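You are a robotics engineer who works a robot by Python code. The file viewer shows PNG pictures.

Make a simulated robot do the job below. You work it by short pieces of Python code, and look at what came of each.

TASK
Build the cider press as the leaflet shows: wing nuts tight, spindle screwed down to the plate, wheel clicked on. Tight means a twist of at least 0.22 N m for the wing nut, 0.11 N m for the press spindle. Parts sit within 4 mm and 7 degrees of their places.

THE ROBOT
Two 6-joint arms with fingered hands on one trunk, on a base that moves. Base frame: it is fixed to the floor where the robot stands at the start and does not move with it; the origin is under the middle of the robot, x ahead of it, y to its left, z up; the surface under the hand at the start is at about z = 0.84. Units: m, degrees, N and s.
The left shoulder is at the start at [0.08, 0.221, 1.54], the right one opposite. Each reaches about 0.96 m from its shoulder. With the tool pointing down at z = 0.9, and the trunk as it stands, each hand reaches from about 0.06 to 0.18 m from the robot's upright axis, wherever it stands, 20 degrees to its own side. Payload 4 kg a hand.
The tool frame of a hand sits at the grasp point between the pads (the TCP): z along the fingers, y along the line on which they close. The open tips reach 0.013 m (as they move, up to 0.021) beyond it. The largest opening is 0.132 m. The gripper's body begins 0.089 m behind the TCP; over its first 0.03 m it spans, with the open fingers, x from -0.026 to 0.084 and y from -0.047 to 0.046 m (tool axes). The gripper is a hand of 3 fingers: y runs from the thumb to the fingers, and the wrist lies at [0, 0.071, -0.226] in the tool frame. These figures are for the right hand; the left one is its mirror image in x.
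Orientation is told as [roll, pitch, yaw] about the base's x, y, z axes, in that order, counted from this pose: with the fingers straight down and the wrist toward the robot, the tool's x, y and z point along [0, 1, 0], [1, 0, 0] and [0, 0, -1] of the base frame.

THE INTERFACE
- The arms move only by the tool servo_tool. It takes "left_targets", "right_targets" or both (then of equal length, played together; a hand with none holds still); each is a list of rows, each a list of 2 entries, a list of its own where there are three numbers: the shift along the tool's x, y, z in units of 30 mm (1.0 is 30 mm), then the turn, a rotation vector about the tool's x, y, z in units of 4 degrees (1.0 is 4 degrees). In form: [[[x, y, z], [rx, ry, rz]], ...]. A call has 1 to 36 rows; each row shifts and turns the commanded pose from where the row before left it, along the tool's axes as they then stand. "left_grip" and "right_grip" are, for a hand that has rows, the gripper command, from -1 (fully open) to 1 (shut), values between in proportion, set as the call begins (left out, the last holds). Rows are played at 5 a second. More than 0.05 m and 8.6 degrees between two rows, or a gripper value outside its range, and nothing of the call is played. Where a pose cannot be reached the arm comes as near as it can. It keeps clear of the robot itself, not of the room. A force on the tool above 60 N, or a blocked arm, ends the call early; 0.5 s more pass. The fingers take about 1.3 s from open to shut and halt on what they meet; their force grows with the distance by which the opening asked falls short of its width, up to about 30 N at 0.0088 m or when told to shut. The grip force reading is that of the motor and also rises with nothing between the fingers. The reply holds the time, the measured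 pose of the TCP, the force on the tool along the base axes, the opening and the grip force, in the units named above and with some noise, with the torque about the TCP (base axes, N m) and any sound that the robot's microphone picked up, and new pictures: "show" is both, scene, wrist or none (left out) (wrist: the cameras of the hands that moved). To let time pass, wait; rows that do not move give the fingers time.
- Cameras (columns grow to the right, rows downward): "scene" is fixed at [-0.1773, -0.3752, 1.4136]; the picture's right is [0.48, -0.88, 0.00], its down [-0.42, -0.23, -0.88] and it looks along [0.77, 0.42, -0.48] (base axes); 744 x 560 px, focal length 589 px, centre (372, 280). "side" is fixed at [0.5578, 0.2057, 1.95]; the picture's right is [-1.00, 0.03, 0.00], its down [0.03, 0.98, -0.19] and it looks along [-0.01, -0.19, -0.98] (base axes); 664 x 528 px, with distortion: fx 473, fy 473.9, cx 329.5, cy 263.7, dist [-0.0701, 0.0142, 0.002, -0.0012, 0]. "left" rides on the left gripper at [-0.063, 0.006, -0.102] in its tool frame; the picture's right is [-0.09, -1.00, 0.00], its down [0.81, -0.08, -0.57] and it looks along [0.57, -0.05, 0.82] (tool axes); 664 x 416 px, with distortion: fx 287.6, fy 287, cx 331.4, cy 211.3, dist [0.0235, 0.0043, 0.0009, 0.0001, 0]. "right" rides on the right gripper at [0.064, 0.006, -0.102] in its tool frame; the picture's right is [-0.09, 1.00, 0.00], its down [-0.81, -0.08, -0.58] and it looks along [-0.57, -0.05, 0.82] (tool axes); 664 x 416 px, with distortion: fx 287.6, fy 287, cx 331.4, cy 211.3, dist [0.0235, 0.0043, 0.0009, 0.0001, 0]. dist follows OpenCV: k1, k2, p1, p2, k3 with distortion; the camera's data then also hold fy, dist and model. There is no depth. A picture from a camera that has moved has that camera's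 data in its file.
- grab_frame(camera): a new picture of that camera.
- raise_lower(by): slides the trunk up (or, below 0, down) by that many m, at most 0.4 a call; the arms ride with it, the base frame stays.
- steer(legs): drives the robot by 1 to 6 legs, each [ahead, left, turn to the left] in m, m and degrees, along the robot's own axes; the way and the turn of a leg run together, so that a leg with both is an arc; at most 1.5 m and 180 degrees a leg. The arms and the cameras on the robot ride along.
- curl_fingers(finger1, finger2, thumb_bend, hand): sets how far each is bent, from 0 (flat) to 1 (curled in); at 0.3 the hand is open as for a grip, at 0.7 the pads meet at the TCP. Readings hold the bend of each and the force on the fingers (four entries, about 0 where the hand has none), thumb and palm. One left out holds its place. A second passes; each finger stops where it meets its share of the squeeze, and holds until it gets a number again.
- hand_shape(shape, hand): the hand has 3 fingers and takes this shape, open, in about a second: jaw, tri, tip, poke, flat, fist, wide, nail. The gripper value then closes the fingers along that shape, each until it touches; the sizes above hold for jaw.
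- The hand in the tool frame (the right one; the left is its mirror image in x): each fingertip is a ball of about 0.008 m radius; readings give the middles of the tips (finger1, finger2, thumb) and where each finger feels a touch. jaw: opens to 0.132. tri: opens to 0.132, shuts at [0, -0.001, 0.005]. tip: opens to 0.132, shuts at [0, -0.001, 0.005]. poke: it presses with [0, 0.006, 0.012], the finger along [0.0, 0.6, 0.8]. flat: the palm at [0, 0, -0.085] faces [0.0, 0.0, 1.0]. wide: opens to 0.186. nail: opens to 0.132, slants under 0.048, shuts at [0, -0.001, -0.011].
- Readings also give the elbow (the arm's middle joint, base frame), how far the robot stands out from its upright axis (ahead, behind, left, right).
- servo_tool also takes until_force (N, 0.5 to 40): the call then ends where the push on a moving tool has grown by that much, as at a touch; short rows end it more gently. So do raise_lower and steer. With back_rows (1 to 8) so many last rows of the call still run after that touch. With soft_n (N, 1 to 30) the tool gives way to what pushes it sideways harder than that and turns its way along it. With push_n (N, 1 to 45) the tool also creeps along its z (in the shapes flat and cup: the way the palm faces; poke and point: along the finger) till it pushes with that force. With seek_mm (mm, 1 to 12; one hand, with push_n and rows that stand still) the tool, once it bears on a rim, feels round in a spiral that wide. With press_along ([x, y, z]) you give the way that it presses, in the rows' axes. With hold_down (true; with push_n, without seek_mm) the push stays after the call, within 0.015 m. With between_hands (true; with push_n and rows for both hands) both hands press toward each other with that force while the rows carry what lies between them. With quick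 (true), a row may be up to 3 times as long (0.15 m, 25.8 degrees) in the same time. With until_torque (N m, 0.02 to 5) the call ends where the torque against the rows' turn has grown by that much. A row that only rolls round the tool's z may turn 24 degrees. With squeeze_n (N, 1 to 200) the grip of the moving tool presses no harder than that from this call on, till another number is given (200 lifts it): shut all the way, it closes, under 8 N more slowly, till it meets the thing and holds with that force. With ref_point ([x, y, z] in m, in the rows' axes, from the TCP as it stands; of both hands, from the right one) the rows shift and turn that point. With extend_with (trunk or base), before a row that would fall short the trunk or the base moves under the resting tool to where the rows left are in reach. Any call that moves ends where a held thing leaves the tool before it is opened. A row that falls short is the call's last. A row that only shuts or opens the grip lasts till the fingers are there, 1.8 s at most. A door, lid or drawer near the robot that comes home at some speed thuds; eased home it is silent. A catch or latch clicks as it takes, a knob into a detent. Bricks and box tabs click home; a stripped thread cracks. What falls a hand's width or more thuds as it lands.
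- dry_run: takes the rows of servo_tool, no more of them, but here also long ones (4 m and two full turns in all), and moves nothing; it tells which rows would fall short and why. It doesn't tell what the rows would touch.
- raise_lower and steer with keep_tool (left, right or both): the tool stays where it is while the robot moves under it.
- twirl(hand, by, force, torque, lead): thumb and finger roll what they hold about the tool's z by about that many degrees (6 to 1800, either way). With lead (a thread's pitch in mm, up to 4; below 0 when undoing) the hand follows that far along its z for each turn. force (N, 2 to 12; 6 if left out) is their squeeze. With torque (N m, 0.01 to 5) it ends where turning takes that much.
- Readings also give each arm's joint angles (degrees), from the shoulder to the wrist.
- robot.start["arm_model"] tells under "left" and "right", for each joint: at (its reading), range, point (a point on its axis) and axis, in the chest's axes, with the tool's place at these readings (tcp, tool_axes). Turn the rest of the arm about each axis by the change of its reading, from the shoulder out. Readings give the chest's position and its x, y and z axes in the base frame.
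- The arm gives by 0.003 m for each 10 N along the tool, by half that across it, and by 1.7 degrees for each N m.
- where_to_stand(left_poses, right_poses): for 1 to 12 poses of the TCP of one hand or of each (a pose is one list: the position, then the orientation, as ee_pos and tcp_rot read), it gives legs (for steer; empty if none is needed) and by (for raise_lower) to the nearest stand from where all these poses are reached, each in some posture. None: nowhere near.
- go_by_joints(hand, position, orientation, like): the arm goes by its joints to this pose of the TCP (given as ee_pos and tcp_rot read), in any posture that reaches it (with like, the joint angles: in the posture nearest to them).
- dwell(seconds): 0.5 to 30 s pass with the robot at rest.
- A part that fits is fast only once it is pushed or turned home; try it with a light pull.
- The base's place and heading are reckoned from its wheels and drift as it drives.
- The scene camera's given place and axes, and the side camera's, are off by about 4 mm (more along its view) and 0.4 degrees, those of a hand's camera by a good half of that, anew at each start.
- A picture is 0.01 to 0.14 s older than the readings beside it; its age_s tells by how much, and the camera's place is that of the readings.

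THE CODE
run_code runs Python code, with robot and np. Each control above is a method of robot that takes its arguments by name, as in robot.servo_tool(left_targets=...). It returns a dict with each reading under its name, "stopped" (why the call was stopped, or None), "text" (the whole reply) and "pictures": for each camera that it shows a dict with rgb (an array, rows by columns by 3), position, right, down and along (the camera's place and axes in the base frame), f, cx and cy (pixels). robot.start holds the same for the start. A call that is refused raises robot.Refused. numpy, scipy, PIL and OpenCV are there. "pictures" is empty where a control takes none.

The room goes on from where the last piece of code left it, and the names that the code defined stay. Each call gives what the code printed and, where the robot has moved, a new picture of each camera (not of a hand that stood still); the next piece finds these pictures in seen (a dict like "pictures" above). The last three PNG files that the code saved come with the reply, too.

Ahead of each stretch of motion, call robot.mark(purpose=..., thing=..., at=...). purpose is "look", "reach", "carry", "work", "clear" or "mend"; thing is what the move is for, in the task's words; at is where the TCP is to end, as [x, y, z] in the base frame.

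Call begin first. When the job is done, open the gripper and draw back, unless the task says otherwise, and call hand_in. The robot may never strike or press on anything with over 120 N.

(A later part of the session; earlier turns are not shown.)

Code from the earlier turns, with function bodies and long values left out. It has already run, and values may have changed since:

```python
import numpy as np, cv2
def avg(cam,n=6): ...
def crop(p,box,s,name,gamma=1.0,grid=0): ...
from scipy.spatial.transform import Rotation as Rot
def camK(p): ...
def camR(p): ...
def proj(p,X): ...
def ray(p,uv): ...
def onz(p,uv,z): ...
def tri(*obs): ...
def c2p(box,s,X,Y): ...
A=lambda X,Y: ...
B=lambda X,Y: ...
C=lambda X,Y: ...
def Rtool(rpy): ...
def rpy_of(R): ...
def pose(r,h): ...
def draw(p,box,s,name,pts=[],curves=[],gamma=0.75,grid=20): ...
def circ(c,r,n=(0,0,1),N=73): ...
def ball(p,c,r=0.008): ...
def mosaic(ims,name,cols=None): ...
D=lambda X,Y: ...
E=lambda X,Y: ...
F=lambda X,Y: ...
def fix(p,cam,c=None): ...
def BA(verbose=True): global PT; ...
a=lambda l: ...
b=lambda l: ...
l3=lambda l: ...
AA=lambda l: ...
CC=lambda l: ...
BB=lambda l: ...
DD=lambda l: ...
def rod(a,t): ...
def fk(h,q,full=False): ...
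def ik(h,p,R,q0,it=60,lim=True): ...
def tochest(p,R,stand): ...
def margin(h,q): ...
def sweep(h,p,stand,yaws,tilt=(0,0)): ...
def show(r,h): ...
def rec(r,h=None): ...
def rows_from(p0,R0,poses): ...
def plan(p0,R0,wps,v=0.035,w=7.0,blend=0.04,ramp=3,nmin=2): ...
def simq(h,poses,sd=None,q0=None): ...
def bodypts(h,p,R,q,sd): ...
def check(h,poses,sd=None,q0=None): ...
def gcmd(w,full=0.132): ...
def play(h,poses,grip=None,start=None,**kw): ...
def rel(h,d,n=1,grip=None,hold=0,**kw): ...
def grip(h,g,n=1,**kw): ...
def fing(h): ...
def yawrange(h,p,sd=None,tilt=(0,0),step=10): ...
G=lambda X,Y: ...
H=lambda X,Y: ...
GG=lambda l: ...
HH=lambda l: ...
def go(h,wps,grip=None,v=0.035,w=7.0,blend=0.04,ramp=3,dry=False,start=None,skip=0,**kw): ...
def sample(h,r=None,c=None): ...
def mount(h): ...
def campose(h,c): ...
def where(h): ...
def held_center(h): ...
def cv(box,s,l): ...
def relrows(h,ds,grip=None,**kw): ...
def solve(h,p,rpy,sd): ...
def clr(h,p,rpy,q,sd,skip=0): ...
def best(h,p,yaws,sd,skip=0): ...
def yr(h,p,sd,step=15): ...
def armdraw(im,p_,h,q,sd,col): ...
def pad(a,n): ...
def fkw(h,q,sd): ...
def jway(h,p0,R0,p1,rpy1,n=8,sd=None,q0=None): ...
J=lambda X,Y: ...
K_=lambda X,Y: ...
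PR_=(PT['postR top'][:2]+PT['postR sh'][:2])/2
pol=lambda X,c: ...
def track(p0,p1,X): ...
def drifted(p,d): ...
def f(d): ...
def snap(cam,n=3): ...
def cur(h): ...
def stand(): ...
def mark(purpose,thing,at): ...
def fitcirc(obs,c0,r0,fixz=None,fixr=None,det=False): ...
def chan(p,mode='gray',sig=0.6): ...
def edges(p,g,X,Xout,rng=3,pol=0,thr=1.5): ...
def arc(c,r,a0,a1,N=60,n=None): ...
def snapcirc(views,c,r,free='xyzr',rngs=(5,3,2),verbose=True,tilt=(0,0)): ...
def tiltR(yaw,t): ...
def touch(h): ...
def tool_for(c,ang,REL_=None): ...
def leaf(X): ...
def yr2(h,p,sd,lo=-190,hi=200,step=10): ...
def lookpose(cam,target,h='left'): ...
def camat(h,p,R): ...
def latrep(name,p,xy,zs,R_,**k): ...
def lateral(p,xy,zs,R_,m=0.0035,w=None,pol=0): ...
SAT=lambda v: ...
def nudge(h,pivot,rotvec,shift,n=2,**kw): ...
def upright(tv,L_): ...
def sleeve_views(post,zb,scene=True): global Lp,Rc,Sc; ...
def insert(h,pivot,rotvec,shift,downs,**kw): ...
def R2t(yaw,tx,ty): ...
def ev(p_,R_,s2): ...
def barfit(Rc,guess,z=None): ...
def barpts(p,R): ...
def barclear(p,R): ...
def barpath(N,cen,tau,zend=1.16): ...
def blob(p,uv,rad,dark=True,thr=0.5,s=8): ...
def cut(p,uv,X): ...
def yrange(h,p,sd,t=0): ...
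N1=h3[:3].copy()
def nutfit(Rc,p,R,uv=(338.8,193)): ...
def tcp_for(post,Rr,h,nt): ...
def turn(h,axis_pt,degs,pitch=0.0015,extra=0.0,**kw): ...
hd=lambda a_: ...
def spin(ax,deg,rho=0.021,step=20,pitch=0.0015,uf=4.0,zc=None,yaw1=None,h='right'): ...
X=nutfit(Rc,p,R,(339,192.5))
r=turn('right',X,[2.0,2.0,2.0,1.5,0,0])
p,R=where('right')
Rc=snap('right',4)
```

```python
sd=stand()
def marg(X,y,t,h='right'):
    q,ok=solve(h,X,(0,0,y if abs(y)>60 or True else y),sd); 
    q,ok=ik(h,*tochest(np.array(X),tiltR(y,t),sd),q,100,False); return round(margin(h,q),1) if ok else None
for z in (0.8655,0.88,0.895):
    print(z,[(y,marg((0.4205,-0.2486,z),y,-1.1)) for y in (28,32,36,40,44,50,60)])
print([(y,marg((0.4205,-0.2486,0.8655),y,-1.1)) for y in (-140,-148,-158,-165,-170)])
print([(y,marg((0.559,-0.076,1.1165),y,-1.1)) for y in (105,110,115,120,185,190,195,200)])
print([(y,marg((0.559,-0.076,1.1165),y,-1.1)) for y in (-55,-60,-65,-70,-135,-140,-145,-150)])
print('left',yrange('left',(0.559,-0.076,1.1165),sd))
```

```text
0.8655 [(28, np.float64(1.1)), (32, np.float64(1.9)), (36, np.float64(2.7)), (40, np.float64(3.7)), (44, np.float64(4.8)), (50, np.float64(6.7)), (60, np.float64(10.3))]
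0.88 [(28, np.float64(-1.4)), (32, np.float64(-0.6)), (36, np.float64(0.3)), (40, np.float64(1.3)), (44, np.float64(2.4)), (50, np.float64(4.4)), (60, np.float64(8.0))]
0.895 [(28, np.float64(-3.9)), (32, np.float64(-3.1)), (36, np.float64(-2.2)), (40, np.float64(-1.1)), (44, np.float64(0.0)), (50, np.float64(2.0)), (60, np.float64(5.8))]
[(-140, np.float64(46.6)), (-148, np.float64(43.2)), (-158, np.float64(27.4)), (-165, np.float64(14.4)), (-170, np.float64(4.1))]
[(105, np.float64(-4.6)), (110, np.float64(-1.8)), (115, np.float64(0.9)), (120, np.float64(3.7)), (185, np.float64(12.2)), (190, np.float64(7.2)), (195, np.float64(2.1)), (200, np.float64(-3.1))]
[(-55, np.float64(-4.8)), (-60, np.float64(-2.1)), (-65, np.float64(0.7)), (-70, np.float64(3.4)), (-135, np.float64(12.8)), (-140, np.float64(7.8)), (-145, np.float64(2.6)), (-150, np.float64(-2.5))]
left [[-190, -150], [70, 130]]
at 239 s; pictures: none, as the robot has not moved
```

```python
p,R=cur('right')
Rn=tiltR(41,-1.1); tgt=np.r_[N1[:2],0.8608]-Rn@[0.0018,0.0025,0.0047]; print(tgt)
wps=[((p[0]-0.003,p[1]-0.003,1.162),tiltR(122,-1.1)),((0.51,-0.03,1.165),tiltR(130,-3)),((0.435,-0.215,1.02),tiltR(95,-5)),((tgt[0],tgt[1],0.93),tiltR(68,-3)),((tgt[0],tgt[1],0.893),tiltR(52,-1.1))]
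ps=go('right',wps,blend=[0.025,0.08,0.06,0.02],v=0.04,dry=True)
print([int(margin('right',q)) for q,_ in simq('right',ps)])
rows=rows_from(p,R,ps+[(tgt+[0,0,0.012],tiltR(46,-1.1)),(tgt,Rn)]); print(robot.dry_run(right_targets=rows)['text'])
```

```text
[ 0.4198 -0.2516  0.8655]
rows 21 unreach [5, 6, 7, 8, 9, 10] min margin 0 post clear 0.072 q end [ -35.   -6.   88.  -25. -112.  -43.]
[13, 11, 6, 3, 0, 0, 0, 0, 0, 0, 0, 1, 3, 4, 5, 5, 5, 4, 3, 3, 3]
right hand would fall short: row 6, 7, 8, 10 (row 6: joint 5 at its end (1 is at the shoulder); short by 0.021 m and 1.0 degrees; another posture of the arm reaches the last pose; with extend_with the robot looks for a place from which the rows are in reach)
right fingertips at the last pose, as now bent (base frame): [[0.418, -0.228, 0.859], [0.431, -0.248, 0.861], [0.405, -0.255, 0.861]]
at 239 s; pictures: scene, side
```

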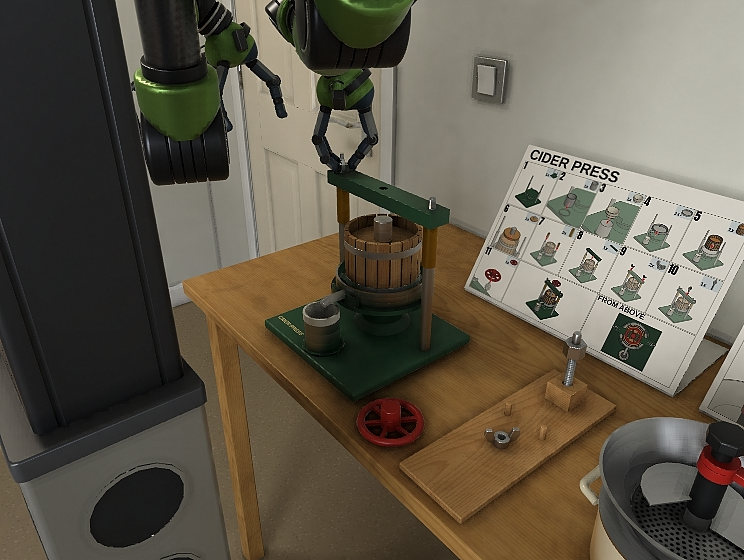

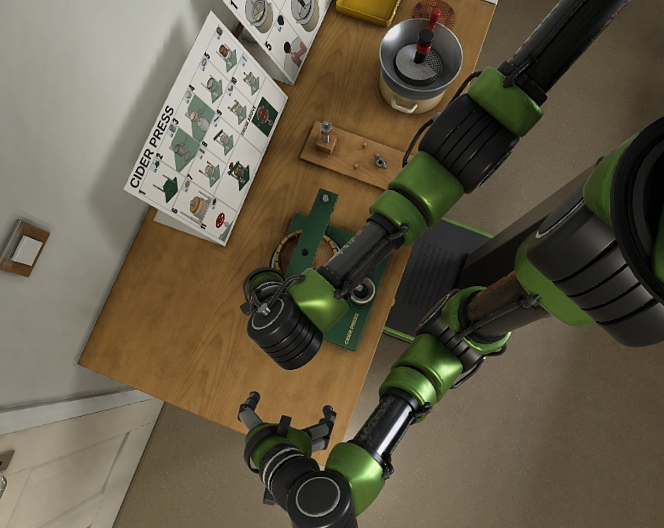

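```python
def lean(x,yaw,tau,t=-1.1):
    d=np.arctan2(x[1]+0.272,x[0]-0.135); return (np.array(x,float),rod([np.sin(d),-np.cos(d),0],np.radians(tau))@tiltR(yaw,t))
wps=[lean((p[0]-0.002,p[1]-0.002,1.162),119,2),lean((0.52,-0.015,1.158),118,20),lean((0.44,-0.21,1.02),92,12),lean((tgt[0],tgt[1],0.93),66,3),lean((tgt[0],tgt[1],0.893),52,0)]
ps=go('right',wps,blend=[0.025,0.08,0.06,0.02],v=0.04,dry=True)
m_=[int(margin('right',q)) for q,_ in simq('right',ps)]; print(m_)
rows=rows_from(p,R,ps+[(tgt+[0,0,0.012],tiltR(46,-1.1)),(tgt,Rn)]); t_=robot.dry_run(right_targets=rows)['text']; print(t_)
if 'every row' in t_ and min(m_)>=2:
    mark('clear','wing nut',wps[0][0]); grip('right',gcmd(0.054))
    mark('reach','wing nut',tgt)
    r=go('right',wps,blend=[0.025,0.08,0.06,0.02],v=0.04)
    p,R=where('right'); Rc=snap('right',5); Lc=snap('left',5)
    draw(Rc,(230,100,450,280),5,'rc.png',[N1],[arc(N1,0.011,0,360,40)],0.75,20); crop(Lc,(310,215,420,330),8,'lc.png',0.7,10)
```

```text
rows 21 unreach [] min margin 3 post clear 0.071 q end [ -35.   -6.   88.  -25. -112.  -43.]
[13, 10, 6, 4, 3, 3, 4, 4, 5, 5, 6, 7, 8, 8, 8, 6, 5, 4, 3, 3, 3]
every row is in reach
right fingertips at the last pose, as now bent (base frame): [[0.418, -0.228, 0.86], [0.431, -0.249, 0.861], [0.404, -0.256, 0.861]]
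t=240.8 stopped: None | pos [0.6444 0.125  1.1165] rot [0.4, -1.4, 118.5] F [-0.2, -0.1, -0.1] M [0.01, 0.0, -0.03] w 0.0547 gf 0.1
    right joints allow a turn about the tool's z of: [20.0, -90.0]
rows 21 unreach [] min margin 3 post clear 0.072 q end [ -35.   -6.   88.  -25. -112.  -43.]
t=245.6 stopped: None | pos [ 0.4192 -0.2508  0.8905] rot [-0.2, -1.2, 52.2] F [0.3, 0.3, 0.1] M [-0.01, 0.01, 0.0] w 0.0549 gf 0.1
    right joints allow a turn about the tool's z of: [10.0, -120.0]
right cam-pose [ 0.4192 -0.2521  0.8914] [-0.11 -1.27 52.  ]
at 246 s; pictures: scene, right, side, rc.png, lc.png
```

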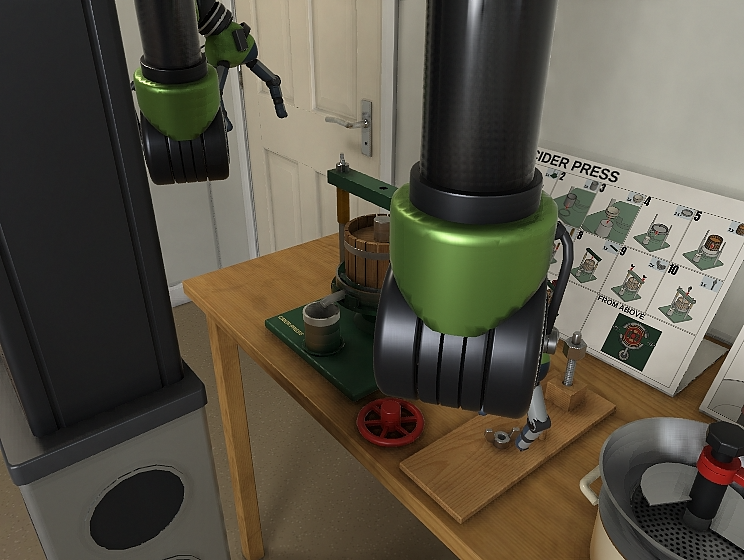

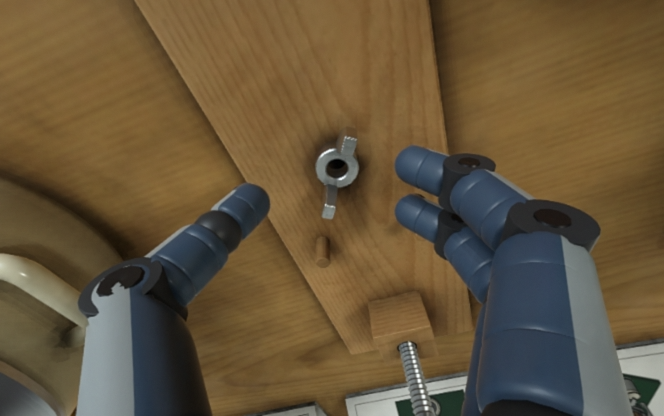

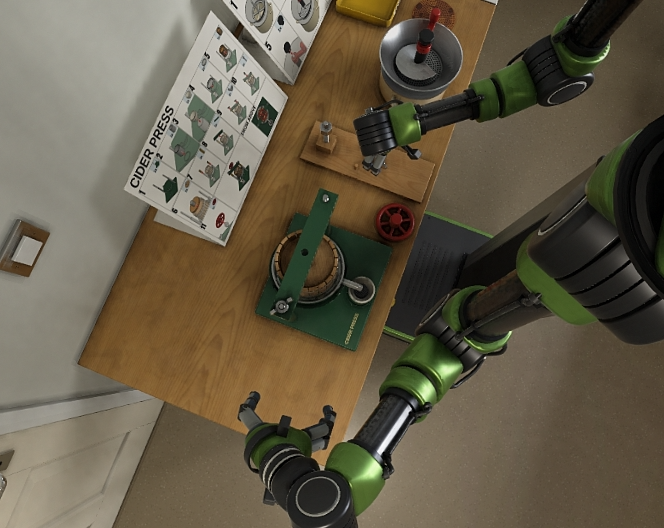

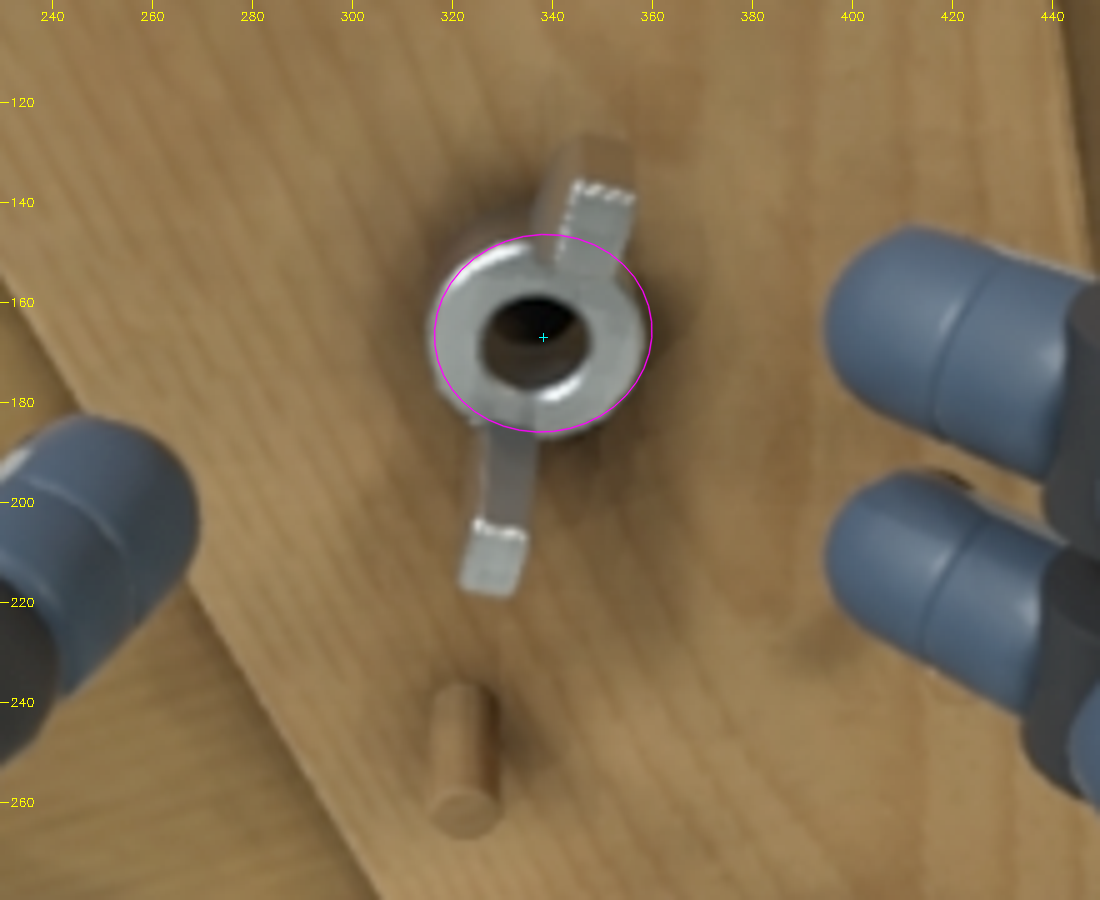

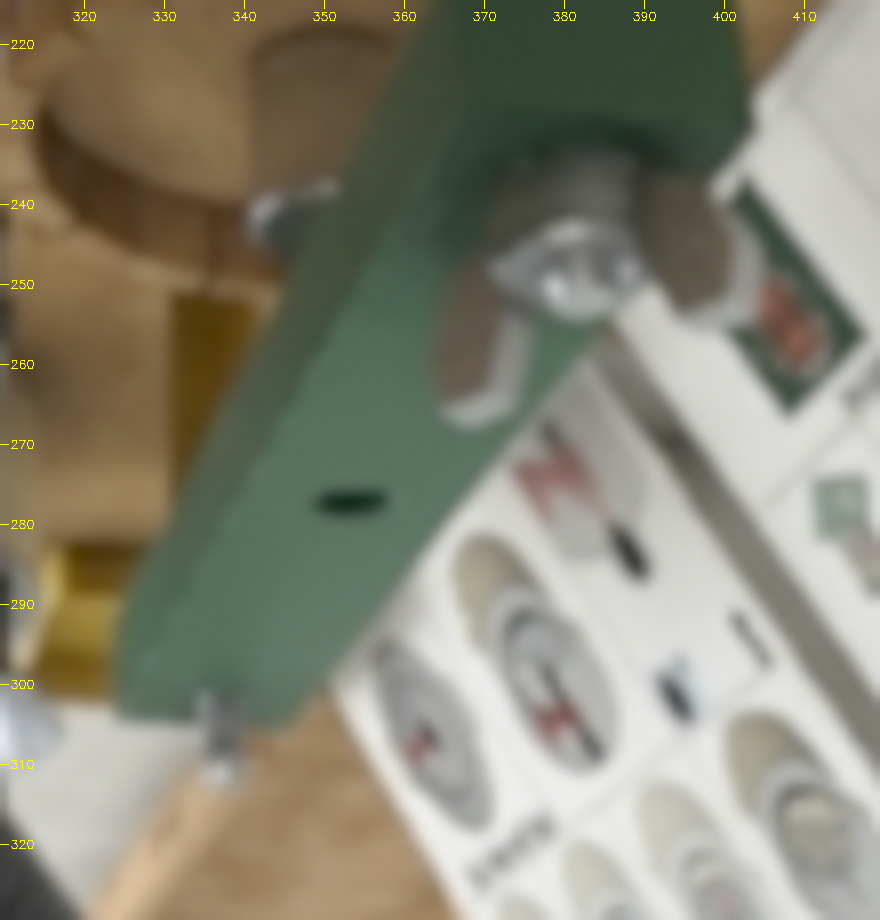

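```python
RcSp=Rc
h2=snapcirc([(Rc,'gray',1,[(0,360)])],onz(Rc,(336.6,168.3),0.8608),0.0055,'xyr',(3,2))
wa=onz(Rc,(350.3,138),0.874); wb=onz(Rc,(329.7,205.3),0.874); print(np.degrees(np.arctan2(*(wa-wb)[[1,0]]))-90)
Rn=tiltR(40,-1.1); tgt=np.r_[h2[:2],0.8608]-Rn@[0.0016,0.0025,0.0047]; print(tgt)
ps=[(tgt+[0,0,dz],tiltR(y,-1.1)) for dz,y in((0.021,50),(0.016,47),(0.011,44),(0.007,42),(0.004,40.5),(0.002,40),(0.0005,40),(-0.001,40),(-0.0025,40))]
check('right',ps)
r=play('right',ps,gcmd(0.042),until_force=1.6); p,R=where('right'); print(r['right_finger forces'],r.get('right_touch'))
Rc=snap('right',3); draw(Rc,(270,130,410,270),6,'rc.png',[p+R@[0.0017,0.0025,0.0047]],[arc(p+R@[0.0017,0.0025,0.0047],0.011,0,360,40)],0.6,20)
crop(RcSp,(360,285,460,416),8,'sp.png',0.7,10)
```

```text
fit [ 0.4203 -0.2497  0.8608  0.0055] tilt [0. 0.] n 90 med 0.21
32.41515320644251
[ 0.4194 -0.2525  0.8655]
rows 9 unreach [] min margin 3 post clear 0.080 q end [ -33.   -3.   80.  -19. -111.  -31.]
t=248.1 stopped: stopped in row 9 (right hand): the force on the tool changed by as much as was asked; the commanded pose now lies on the row's line, as far along as the tool got | pos [ 0.4196 -0.2504  0.8655] rot [0.0, -1.0, 40.1] F [0.3, 1.6, 1.7] M [-0.02, 0.07, -0.02] w 0.0422 gf 0.1
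    right joints allow a turn about the tool's z of: [20.0, -140.0] / stopped in row 9 (right hand): the force on the tool changed by as much as was asked; the commanded pose now lies on the row's line, as far along as the tool got
right cam-pose [ 0.4202 -0.252   0.8657] [-0.08 -0.85 39.84]
[0.1, 0.1, 0.1, 0.0, 1.4, 0.0] [None, None, [0.0, -0.0328, 0.0139]]
at 248 s; pictures: scene, right, side, rc.png, sp.png
```

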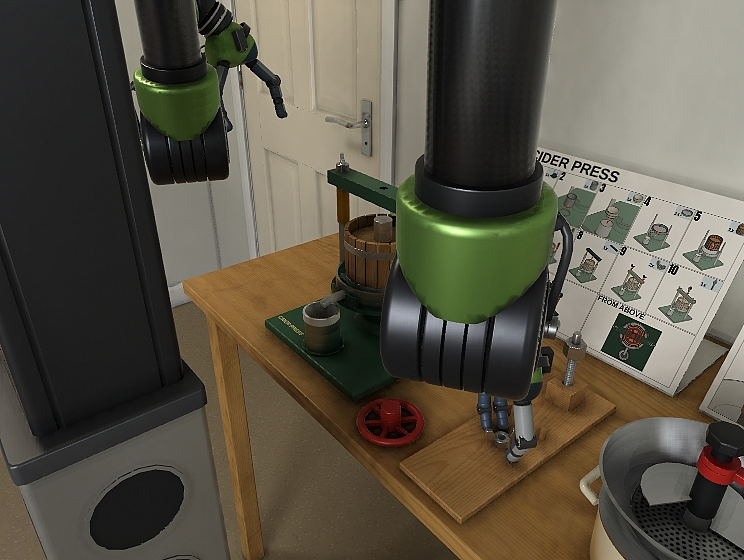

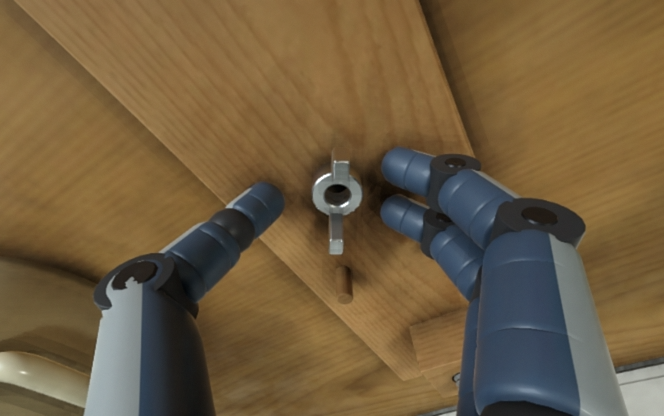

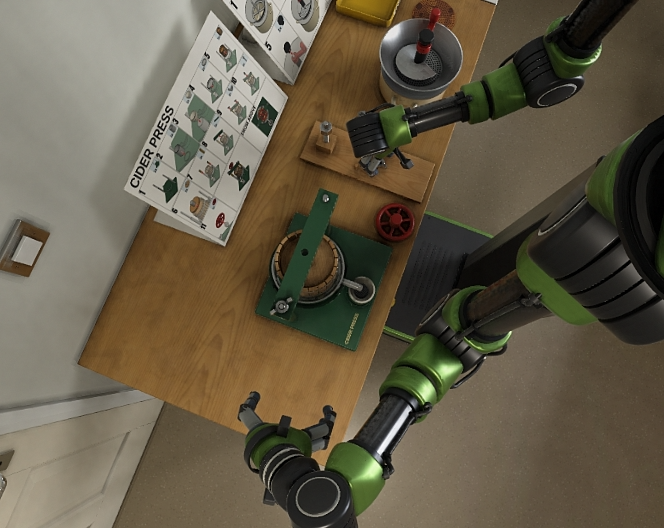

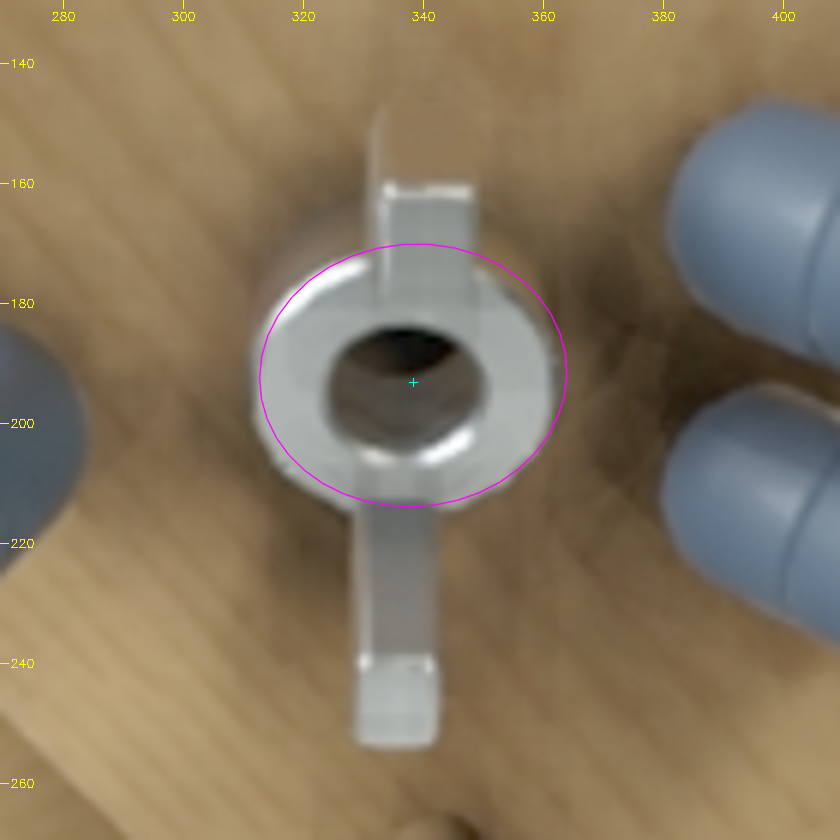

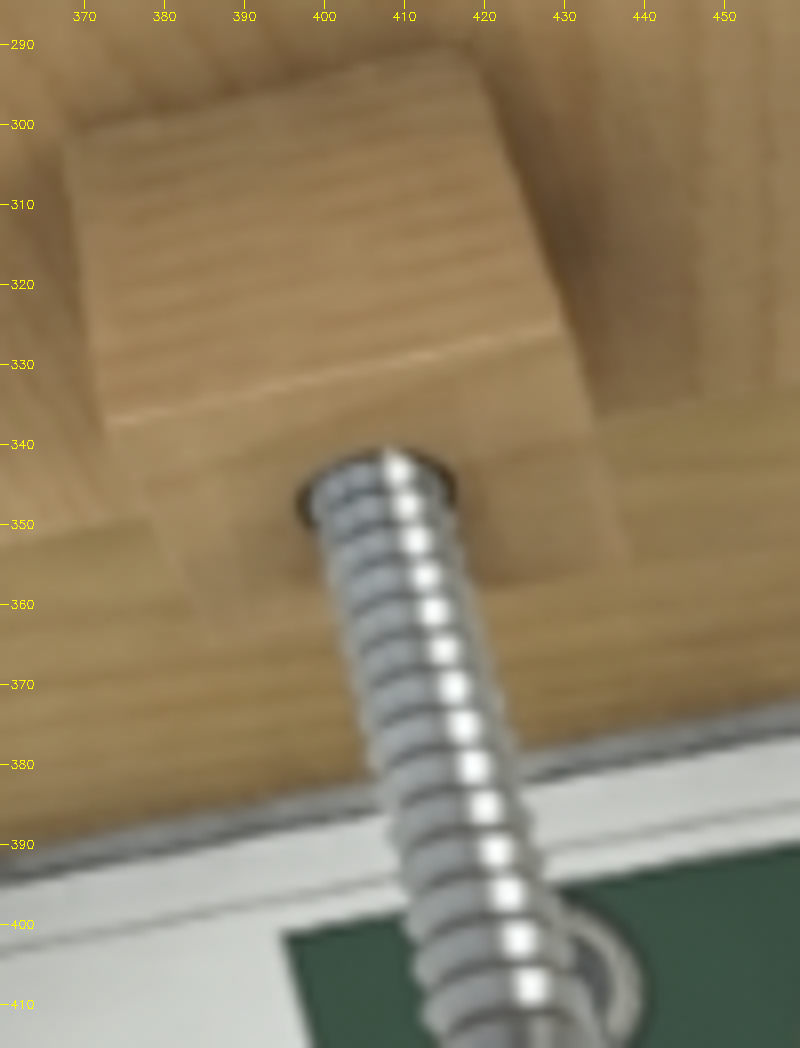

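```python
r=grip('right',1,squeeze_n=14); print(r['right_finger forces'],r['right_fingertips'],r.get('right_touch'))
p,R=cur('right'); mark('carry','wing nut',[PR_[0],PR_[1],1.123])
ps=[(p+[0,0,dz],rod([0,0,1],np.radians(dy))@R) for dz,dy in((0.004,0.5),(0.011,3),(0.019,7))]; check('right',ps)
r=play('right',ps); print(r['right_finger forces'],r['right_fingertips'],r.get('right_touch'))
Rc=snap('right',4); p,R=cur('right'); X=p+R@[0.0017,0.0025,0.0047]
draw(Rc,(270,130,410,270),7,'rc.png',[X],[arc(X-[0,0,dz],0.0055,0,360,40) for dz in (0,0.011)],0.6,20)
# spindle pitch from the saved picture
def axis_z(pic,uv,xy):
    o=np.array(pic['position']); v=ray(pic,uv)[0]; t=((np.array(xy)-o[:2])@v[:2])/(v[:2]@v[:2]); return (o+t*v)
z0=axis_z(RcSp,(409.3,343),(0.5521,-0.3029)); z1=axis_z(RcSp,(425.8,407.8),(0.5521,-0.3029)); print(z0,z1,(z1[2]-z0[2])/13)
```

```text
t=250.0 stopped: None | pos [ 0.4182 -0.2499  0.8647] rot [0.0, -1.1, 40.1] F [-0.3, -1.2, 0.2] M [0.02, 0.03, 0.01] w 0.0142 gf 14.1
    right joints allow a turn about the tool's z of: [20.0, -140.0]
[5.9, 7.7, 0.1, 0.0, 12.5, 0.0] [[0.0115, 0.0144, 0.0046], [-0.0119, 0.0122, 0.0054], [0.0002, -0.0148, 0.0029]] [[0.0072, 0.0111, 0.0051], [-0.0082, 0.0069, 0.0047], [0.0017, -0.009, 0.0033]]
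rows 3 unreach [] min margin 3 post clear 0.079 q end [ -35.   -5.   85.  -23. -112.  -38.]
t=251.9 stopped: None | pos [ 0.4176 -0.2491  0.8833] rot [0.0, -1.1, 47.1] F [-0.5, 0.0, -0.1] M [-0.02, 0.0, 0.01] w 0.0136 gf 14.0
    right joints allow a turn about the tool's z of: [10.0, -130.0]
[5.8, 7.5, 0.0, 0.0, 11.8, 0.1] [[0.0115, 0.0144, 0.0046], [-0.0119, 0.0122, 0.0054], [0.0002, -0.0148, 0.0029]] [[0.007, 0.0107, 0.004], [-0.0078, 0.0065, 0.0052], [0.0008, -0.0095, 0.0033]]
[ 0.5531 -0.3009  0.8771] [ 0.5529 -0.3012  0.9176] 0.0031161465966593406
at 252 s; pictures: scene, right, side, rc.png
```

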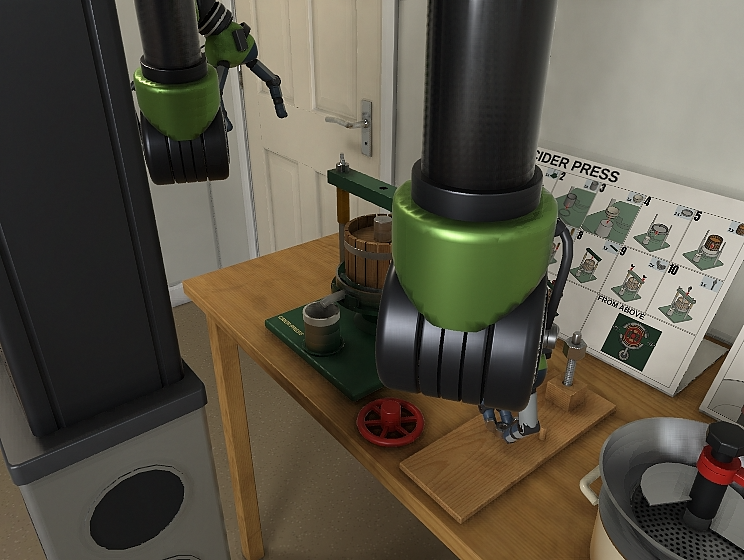

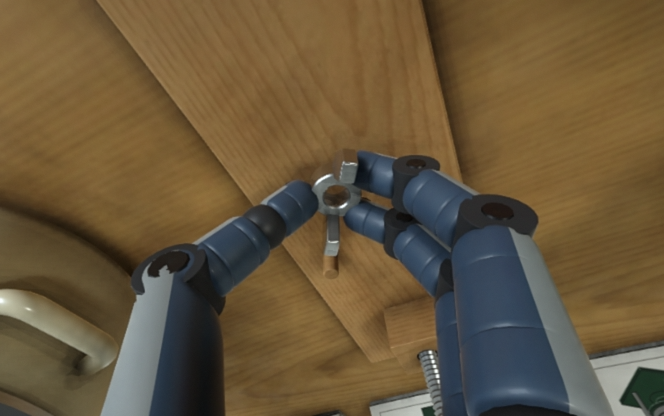

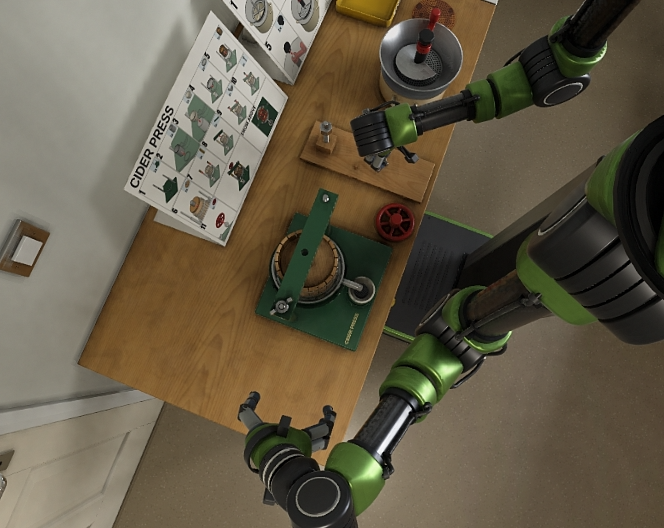

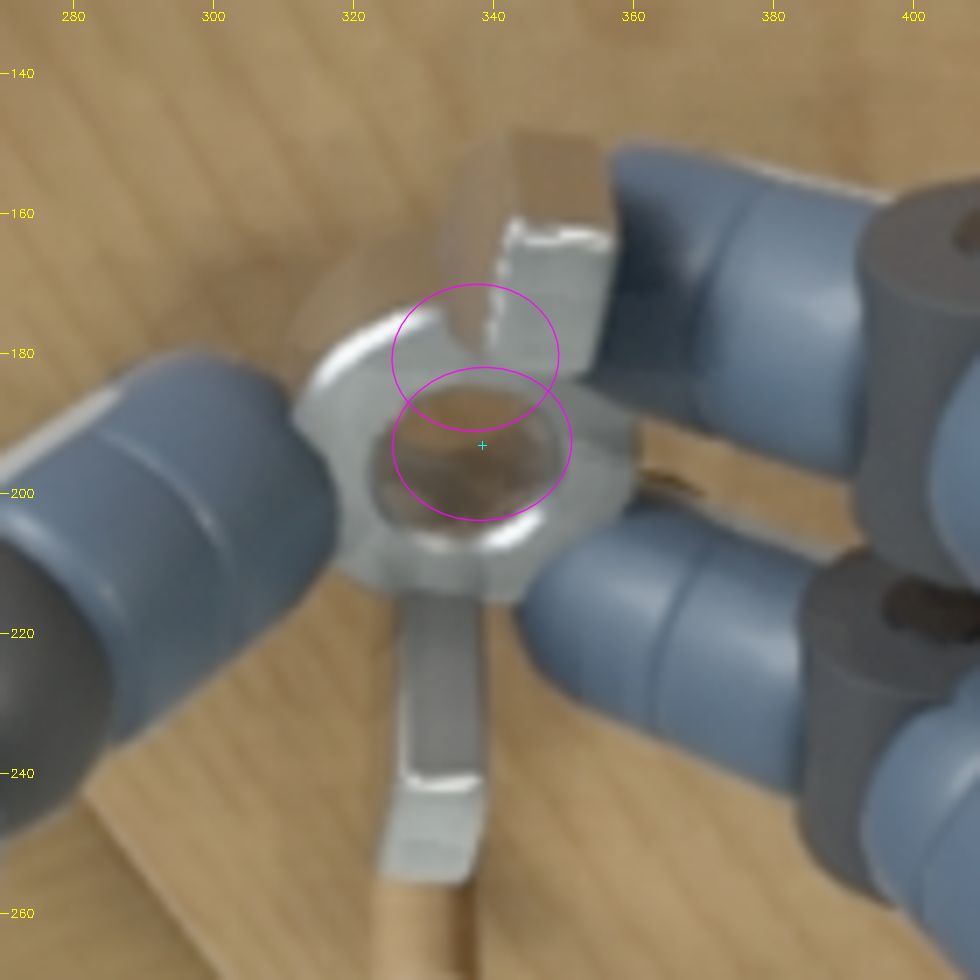

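```python
def nutpose(Rc,p,R,hub,wa,wb):
    out=[]
    for uv,z in((hub,0.0047),(wa,0.0047-0.0135),(wb,0.0047-0.0135)):
        o=R.T@(np.array(Rc['position'])-p); v=R.T@ray(Rc,uv)[0]; out.append(o+v*(z-o[2])/v[2])
    H_,A_,B_=out; m=(A_+B_)/2-H_
    print('hub',H_,'wing dir %.1f'%np.degrees(np.arctan2((A_-B_)[1],(A_-B_)[0])),'span %.4f'%np.linalg.norm(A_-B_),'top offset',m[:2],'lean deg',np.degrees(m[:2]/0.0135).round(1)); return H_,m
print('on board'); nutpose(Rc,p,R,(337,195),(341,161.3),(335.5,240))
print('first nut in hand'); nutpose(Rc,p,R,(338.3,193.5),(336,158.5),(343.5,238))
print('now'); NT,m=nutpose(Rc,p,R,(336,195.3),(349.7,163.3),(332.7,241.5))
crop(Rc,(305,160,370,220),15,'rc.png',0.8,10)
```

```text
on board
hub [0.0008 0.0018 0.0047] wing dir 7.7 span 0.0361 top offset [0.0041 0.0005] lean deg [17.4  2. ]
first nut in hand
hub [0.0016 0.0025 0.0047] wing dir -0.4 span 0.0362 top offset [0.0044 0.0007] lean deg [18.6  3.2]
now
hub [0.0007 0.0014 0.0047] wing dir 14.3 span 0.0366 top offset [0.0033 0.0018] lean deg [14.1  7.6]
at 252 s; pictures: rc.png
```

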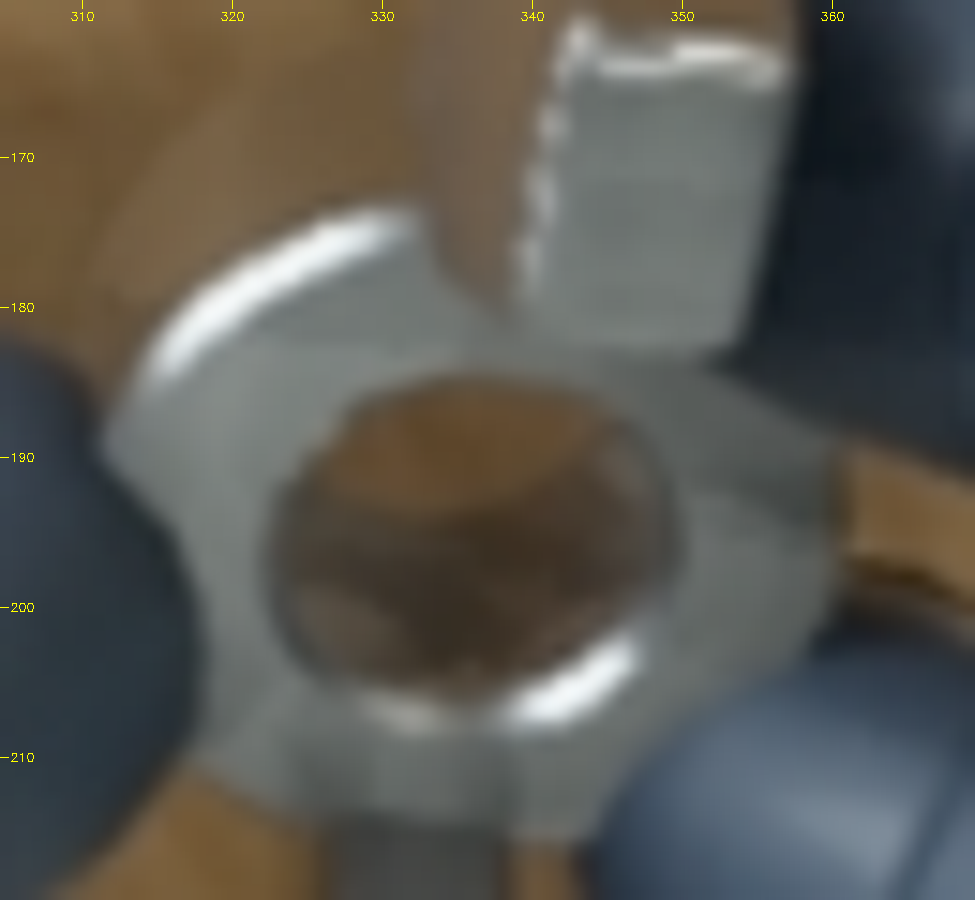

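```python
up0=R.T@[0,0,1.]; upn=up0+0.8*np.array([-0.052,0.059,0]); upn/=np.linalg.norm(upn)
def upR(yaw,upn):
    R_=Rtool((0,0,yaw)); w_=R_@upn; ax=np.cross(w_,[0,0,1]); return Rot.from_rotvec(ax/np.linalg.norm(ax)*np.arcsin(np.linalg.norm(ax))).as_matrix()@R_
Rr=upR(132,upn); print(rpy_of(Rr))
PRh=np.array([0.5596,-0.0757,1.1175])
hov=tcp_for(PRh,Rr,0.028,NT)+0.013*Rr[:,1]*[1,1,0]; print(hov)
wps=[lean((0.422,-0.245,0.95),75,4),lean((0.465,-0.185,1.10),115,8),(hov+[-0.025,-0.03,0.008],Rr),(hov,Rr)]
r=go('right',wps,blend=[0.04,0.07,0.025],v=0.032,w=6.5,ramp=4)
p,R=where('right'); print(r['right_finger forces'],r['right_fingertips'],r.get('right_touch'))
Rc=snap('right',5); Lc=snap('left',4)
draw(Rc,(250,100,430,280),6,'rc.png',[PRh],[arc(PRh,0.004,0,360,30)],0.6,20);
```

```text
[ -2.3399  -3.8474 132.0786]
[ 0.5525 -0.067   1.1611]
rows 20 unreach [] min margin 3 post clear 0.080 q end [ -56.   16.  108.  -38. -110. -116.]
t=256.3 stopped: None | pos [ 0.5502 -0.0633  1.1606] rot [-2.5, -3.8, 132.2] F [0.1, 0.2, -0.2] M [0.02, 0.01, 0.02] w 0.013 gf 14.3
    right joints allow a turn about the tool's z of: [0.0, -60.0]
right cam-pose [ 0.5508 -0.064   1.1607] [ -2.5   -3.76 132.12]
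[6.1, 7.4, 0.0, 0.0, 11.7, 0.0] [[0.0116, 0.0143, 0.0045], [-0.0125, 0.0108, 0.0048], [0.0002, -0.0151, 0.0043]] [[0.007, 0.0096, 0.004], [-0.0082, 0.0074, 0.0049], [0.0008, -0.009, 0.003]]
at 256 s; pictures: scene, right, side, rc.png
```

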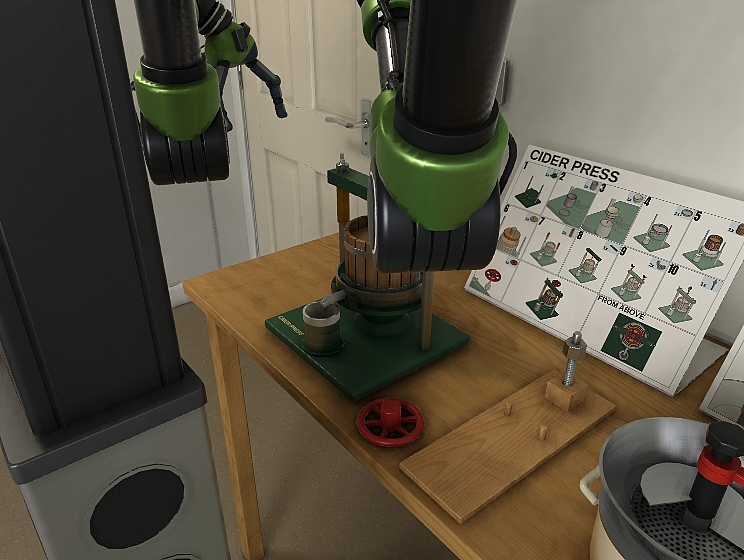

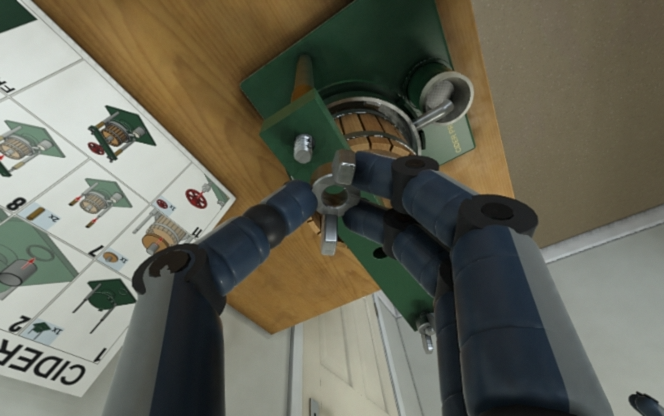

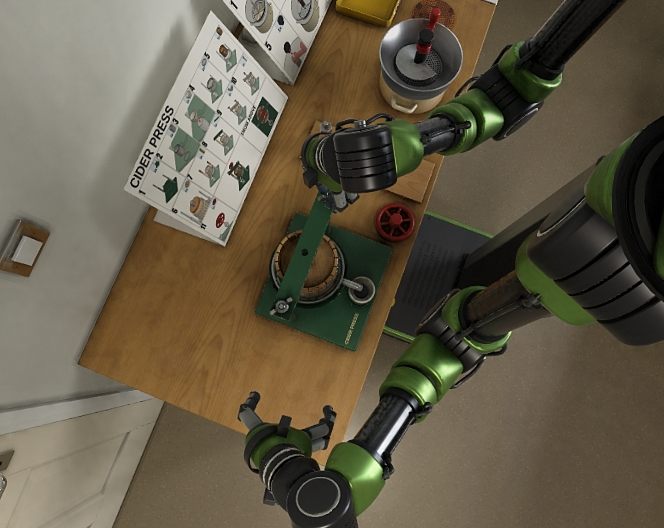

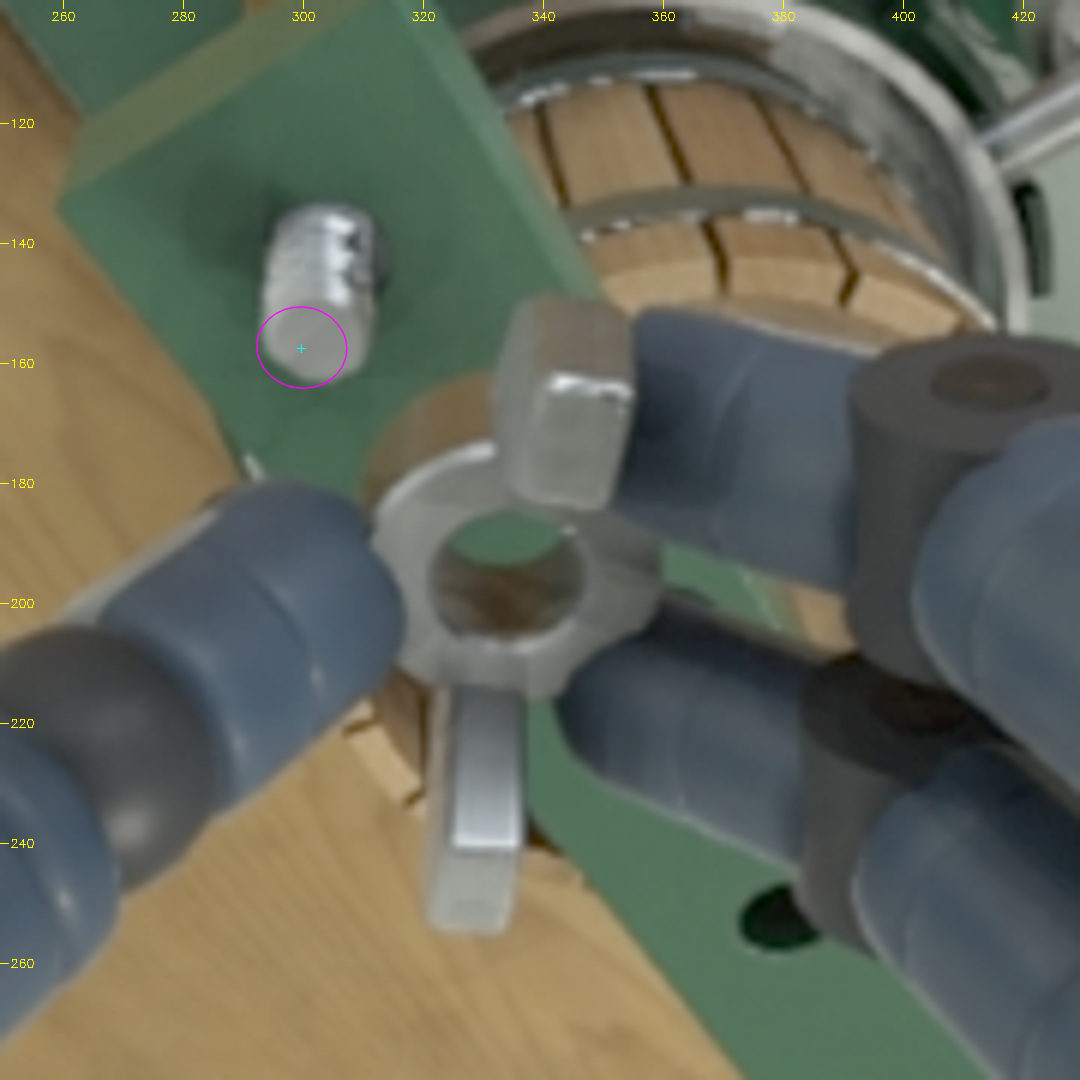

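```python
NT,m=nutpose(Rc,p,R,(334.5,195.4),(348,163.5),(330,240.8))
t0=onz(Rc,(302.3,156),1.1175); c0=onz(Rc,(259.3,133.9),1.101); Rprev=Rc; print(t0,c0)
tg=tcp_for(t0,R,0.003,NT); print(tg,tg-p)
r=go('right',[(tg+[0,0,0.010],None),(tg,None)],blend=0.008,v=0.008,ramp=2)
p,R=where('right'); print(r['right_finger forces'])
Rc=snap('right',5); Lc=snap('left',6)
ims=[draw(Rc,(260,110,400,260),6,'x.png',[t0,c0],[],0.6,20),draw(Lc,(310,285,370,350),14,'x.png',[],[],0.7,10)]; mosaic(ims,'m.png')
```

```text
hub [0.0007 0.0007 0.0047] wing dir 15.3 span 0.0363 top offset [0.0036 0.0016] lean deg [15.1  6.7]
[ 0.5581 -0.0751  1.1175] [ 0.5674 -0.0979  1.101 ]
[ 0.5592 -0.0755  1.1362] [ 0.0084 -0.0115 -0.0245]
rows 6 unreach [] min margin 5 post clear 0.084 q end [ -54.   14.  106.  -37. -106. -115.]
t=257.8 stopped: None | pos [ 0.5605 -0.0762  1.1374] rot [-2.3, -3.5, 132.2] F [0.2, 0.3, -0.6] M [0.02, 0.04, 0.0] w 0.013 gf 14.4
    right joints allow a turn about the tool's z of: [10.0, -60.0]
right cam-pose [ 0.5603 -0.0773  1.1369] [ -2.31  -3.39 132.11]
[6.0, 7.4, 0.1, 0.0, 11.6, 0.1]
at 258 s; pictures: scene, right, side, x.png, m.png
```

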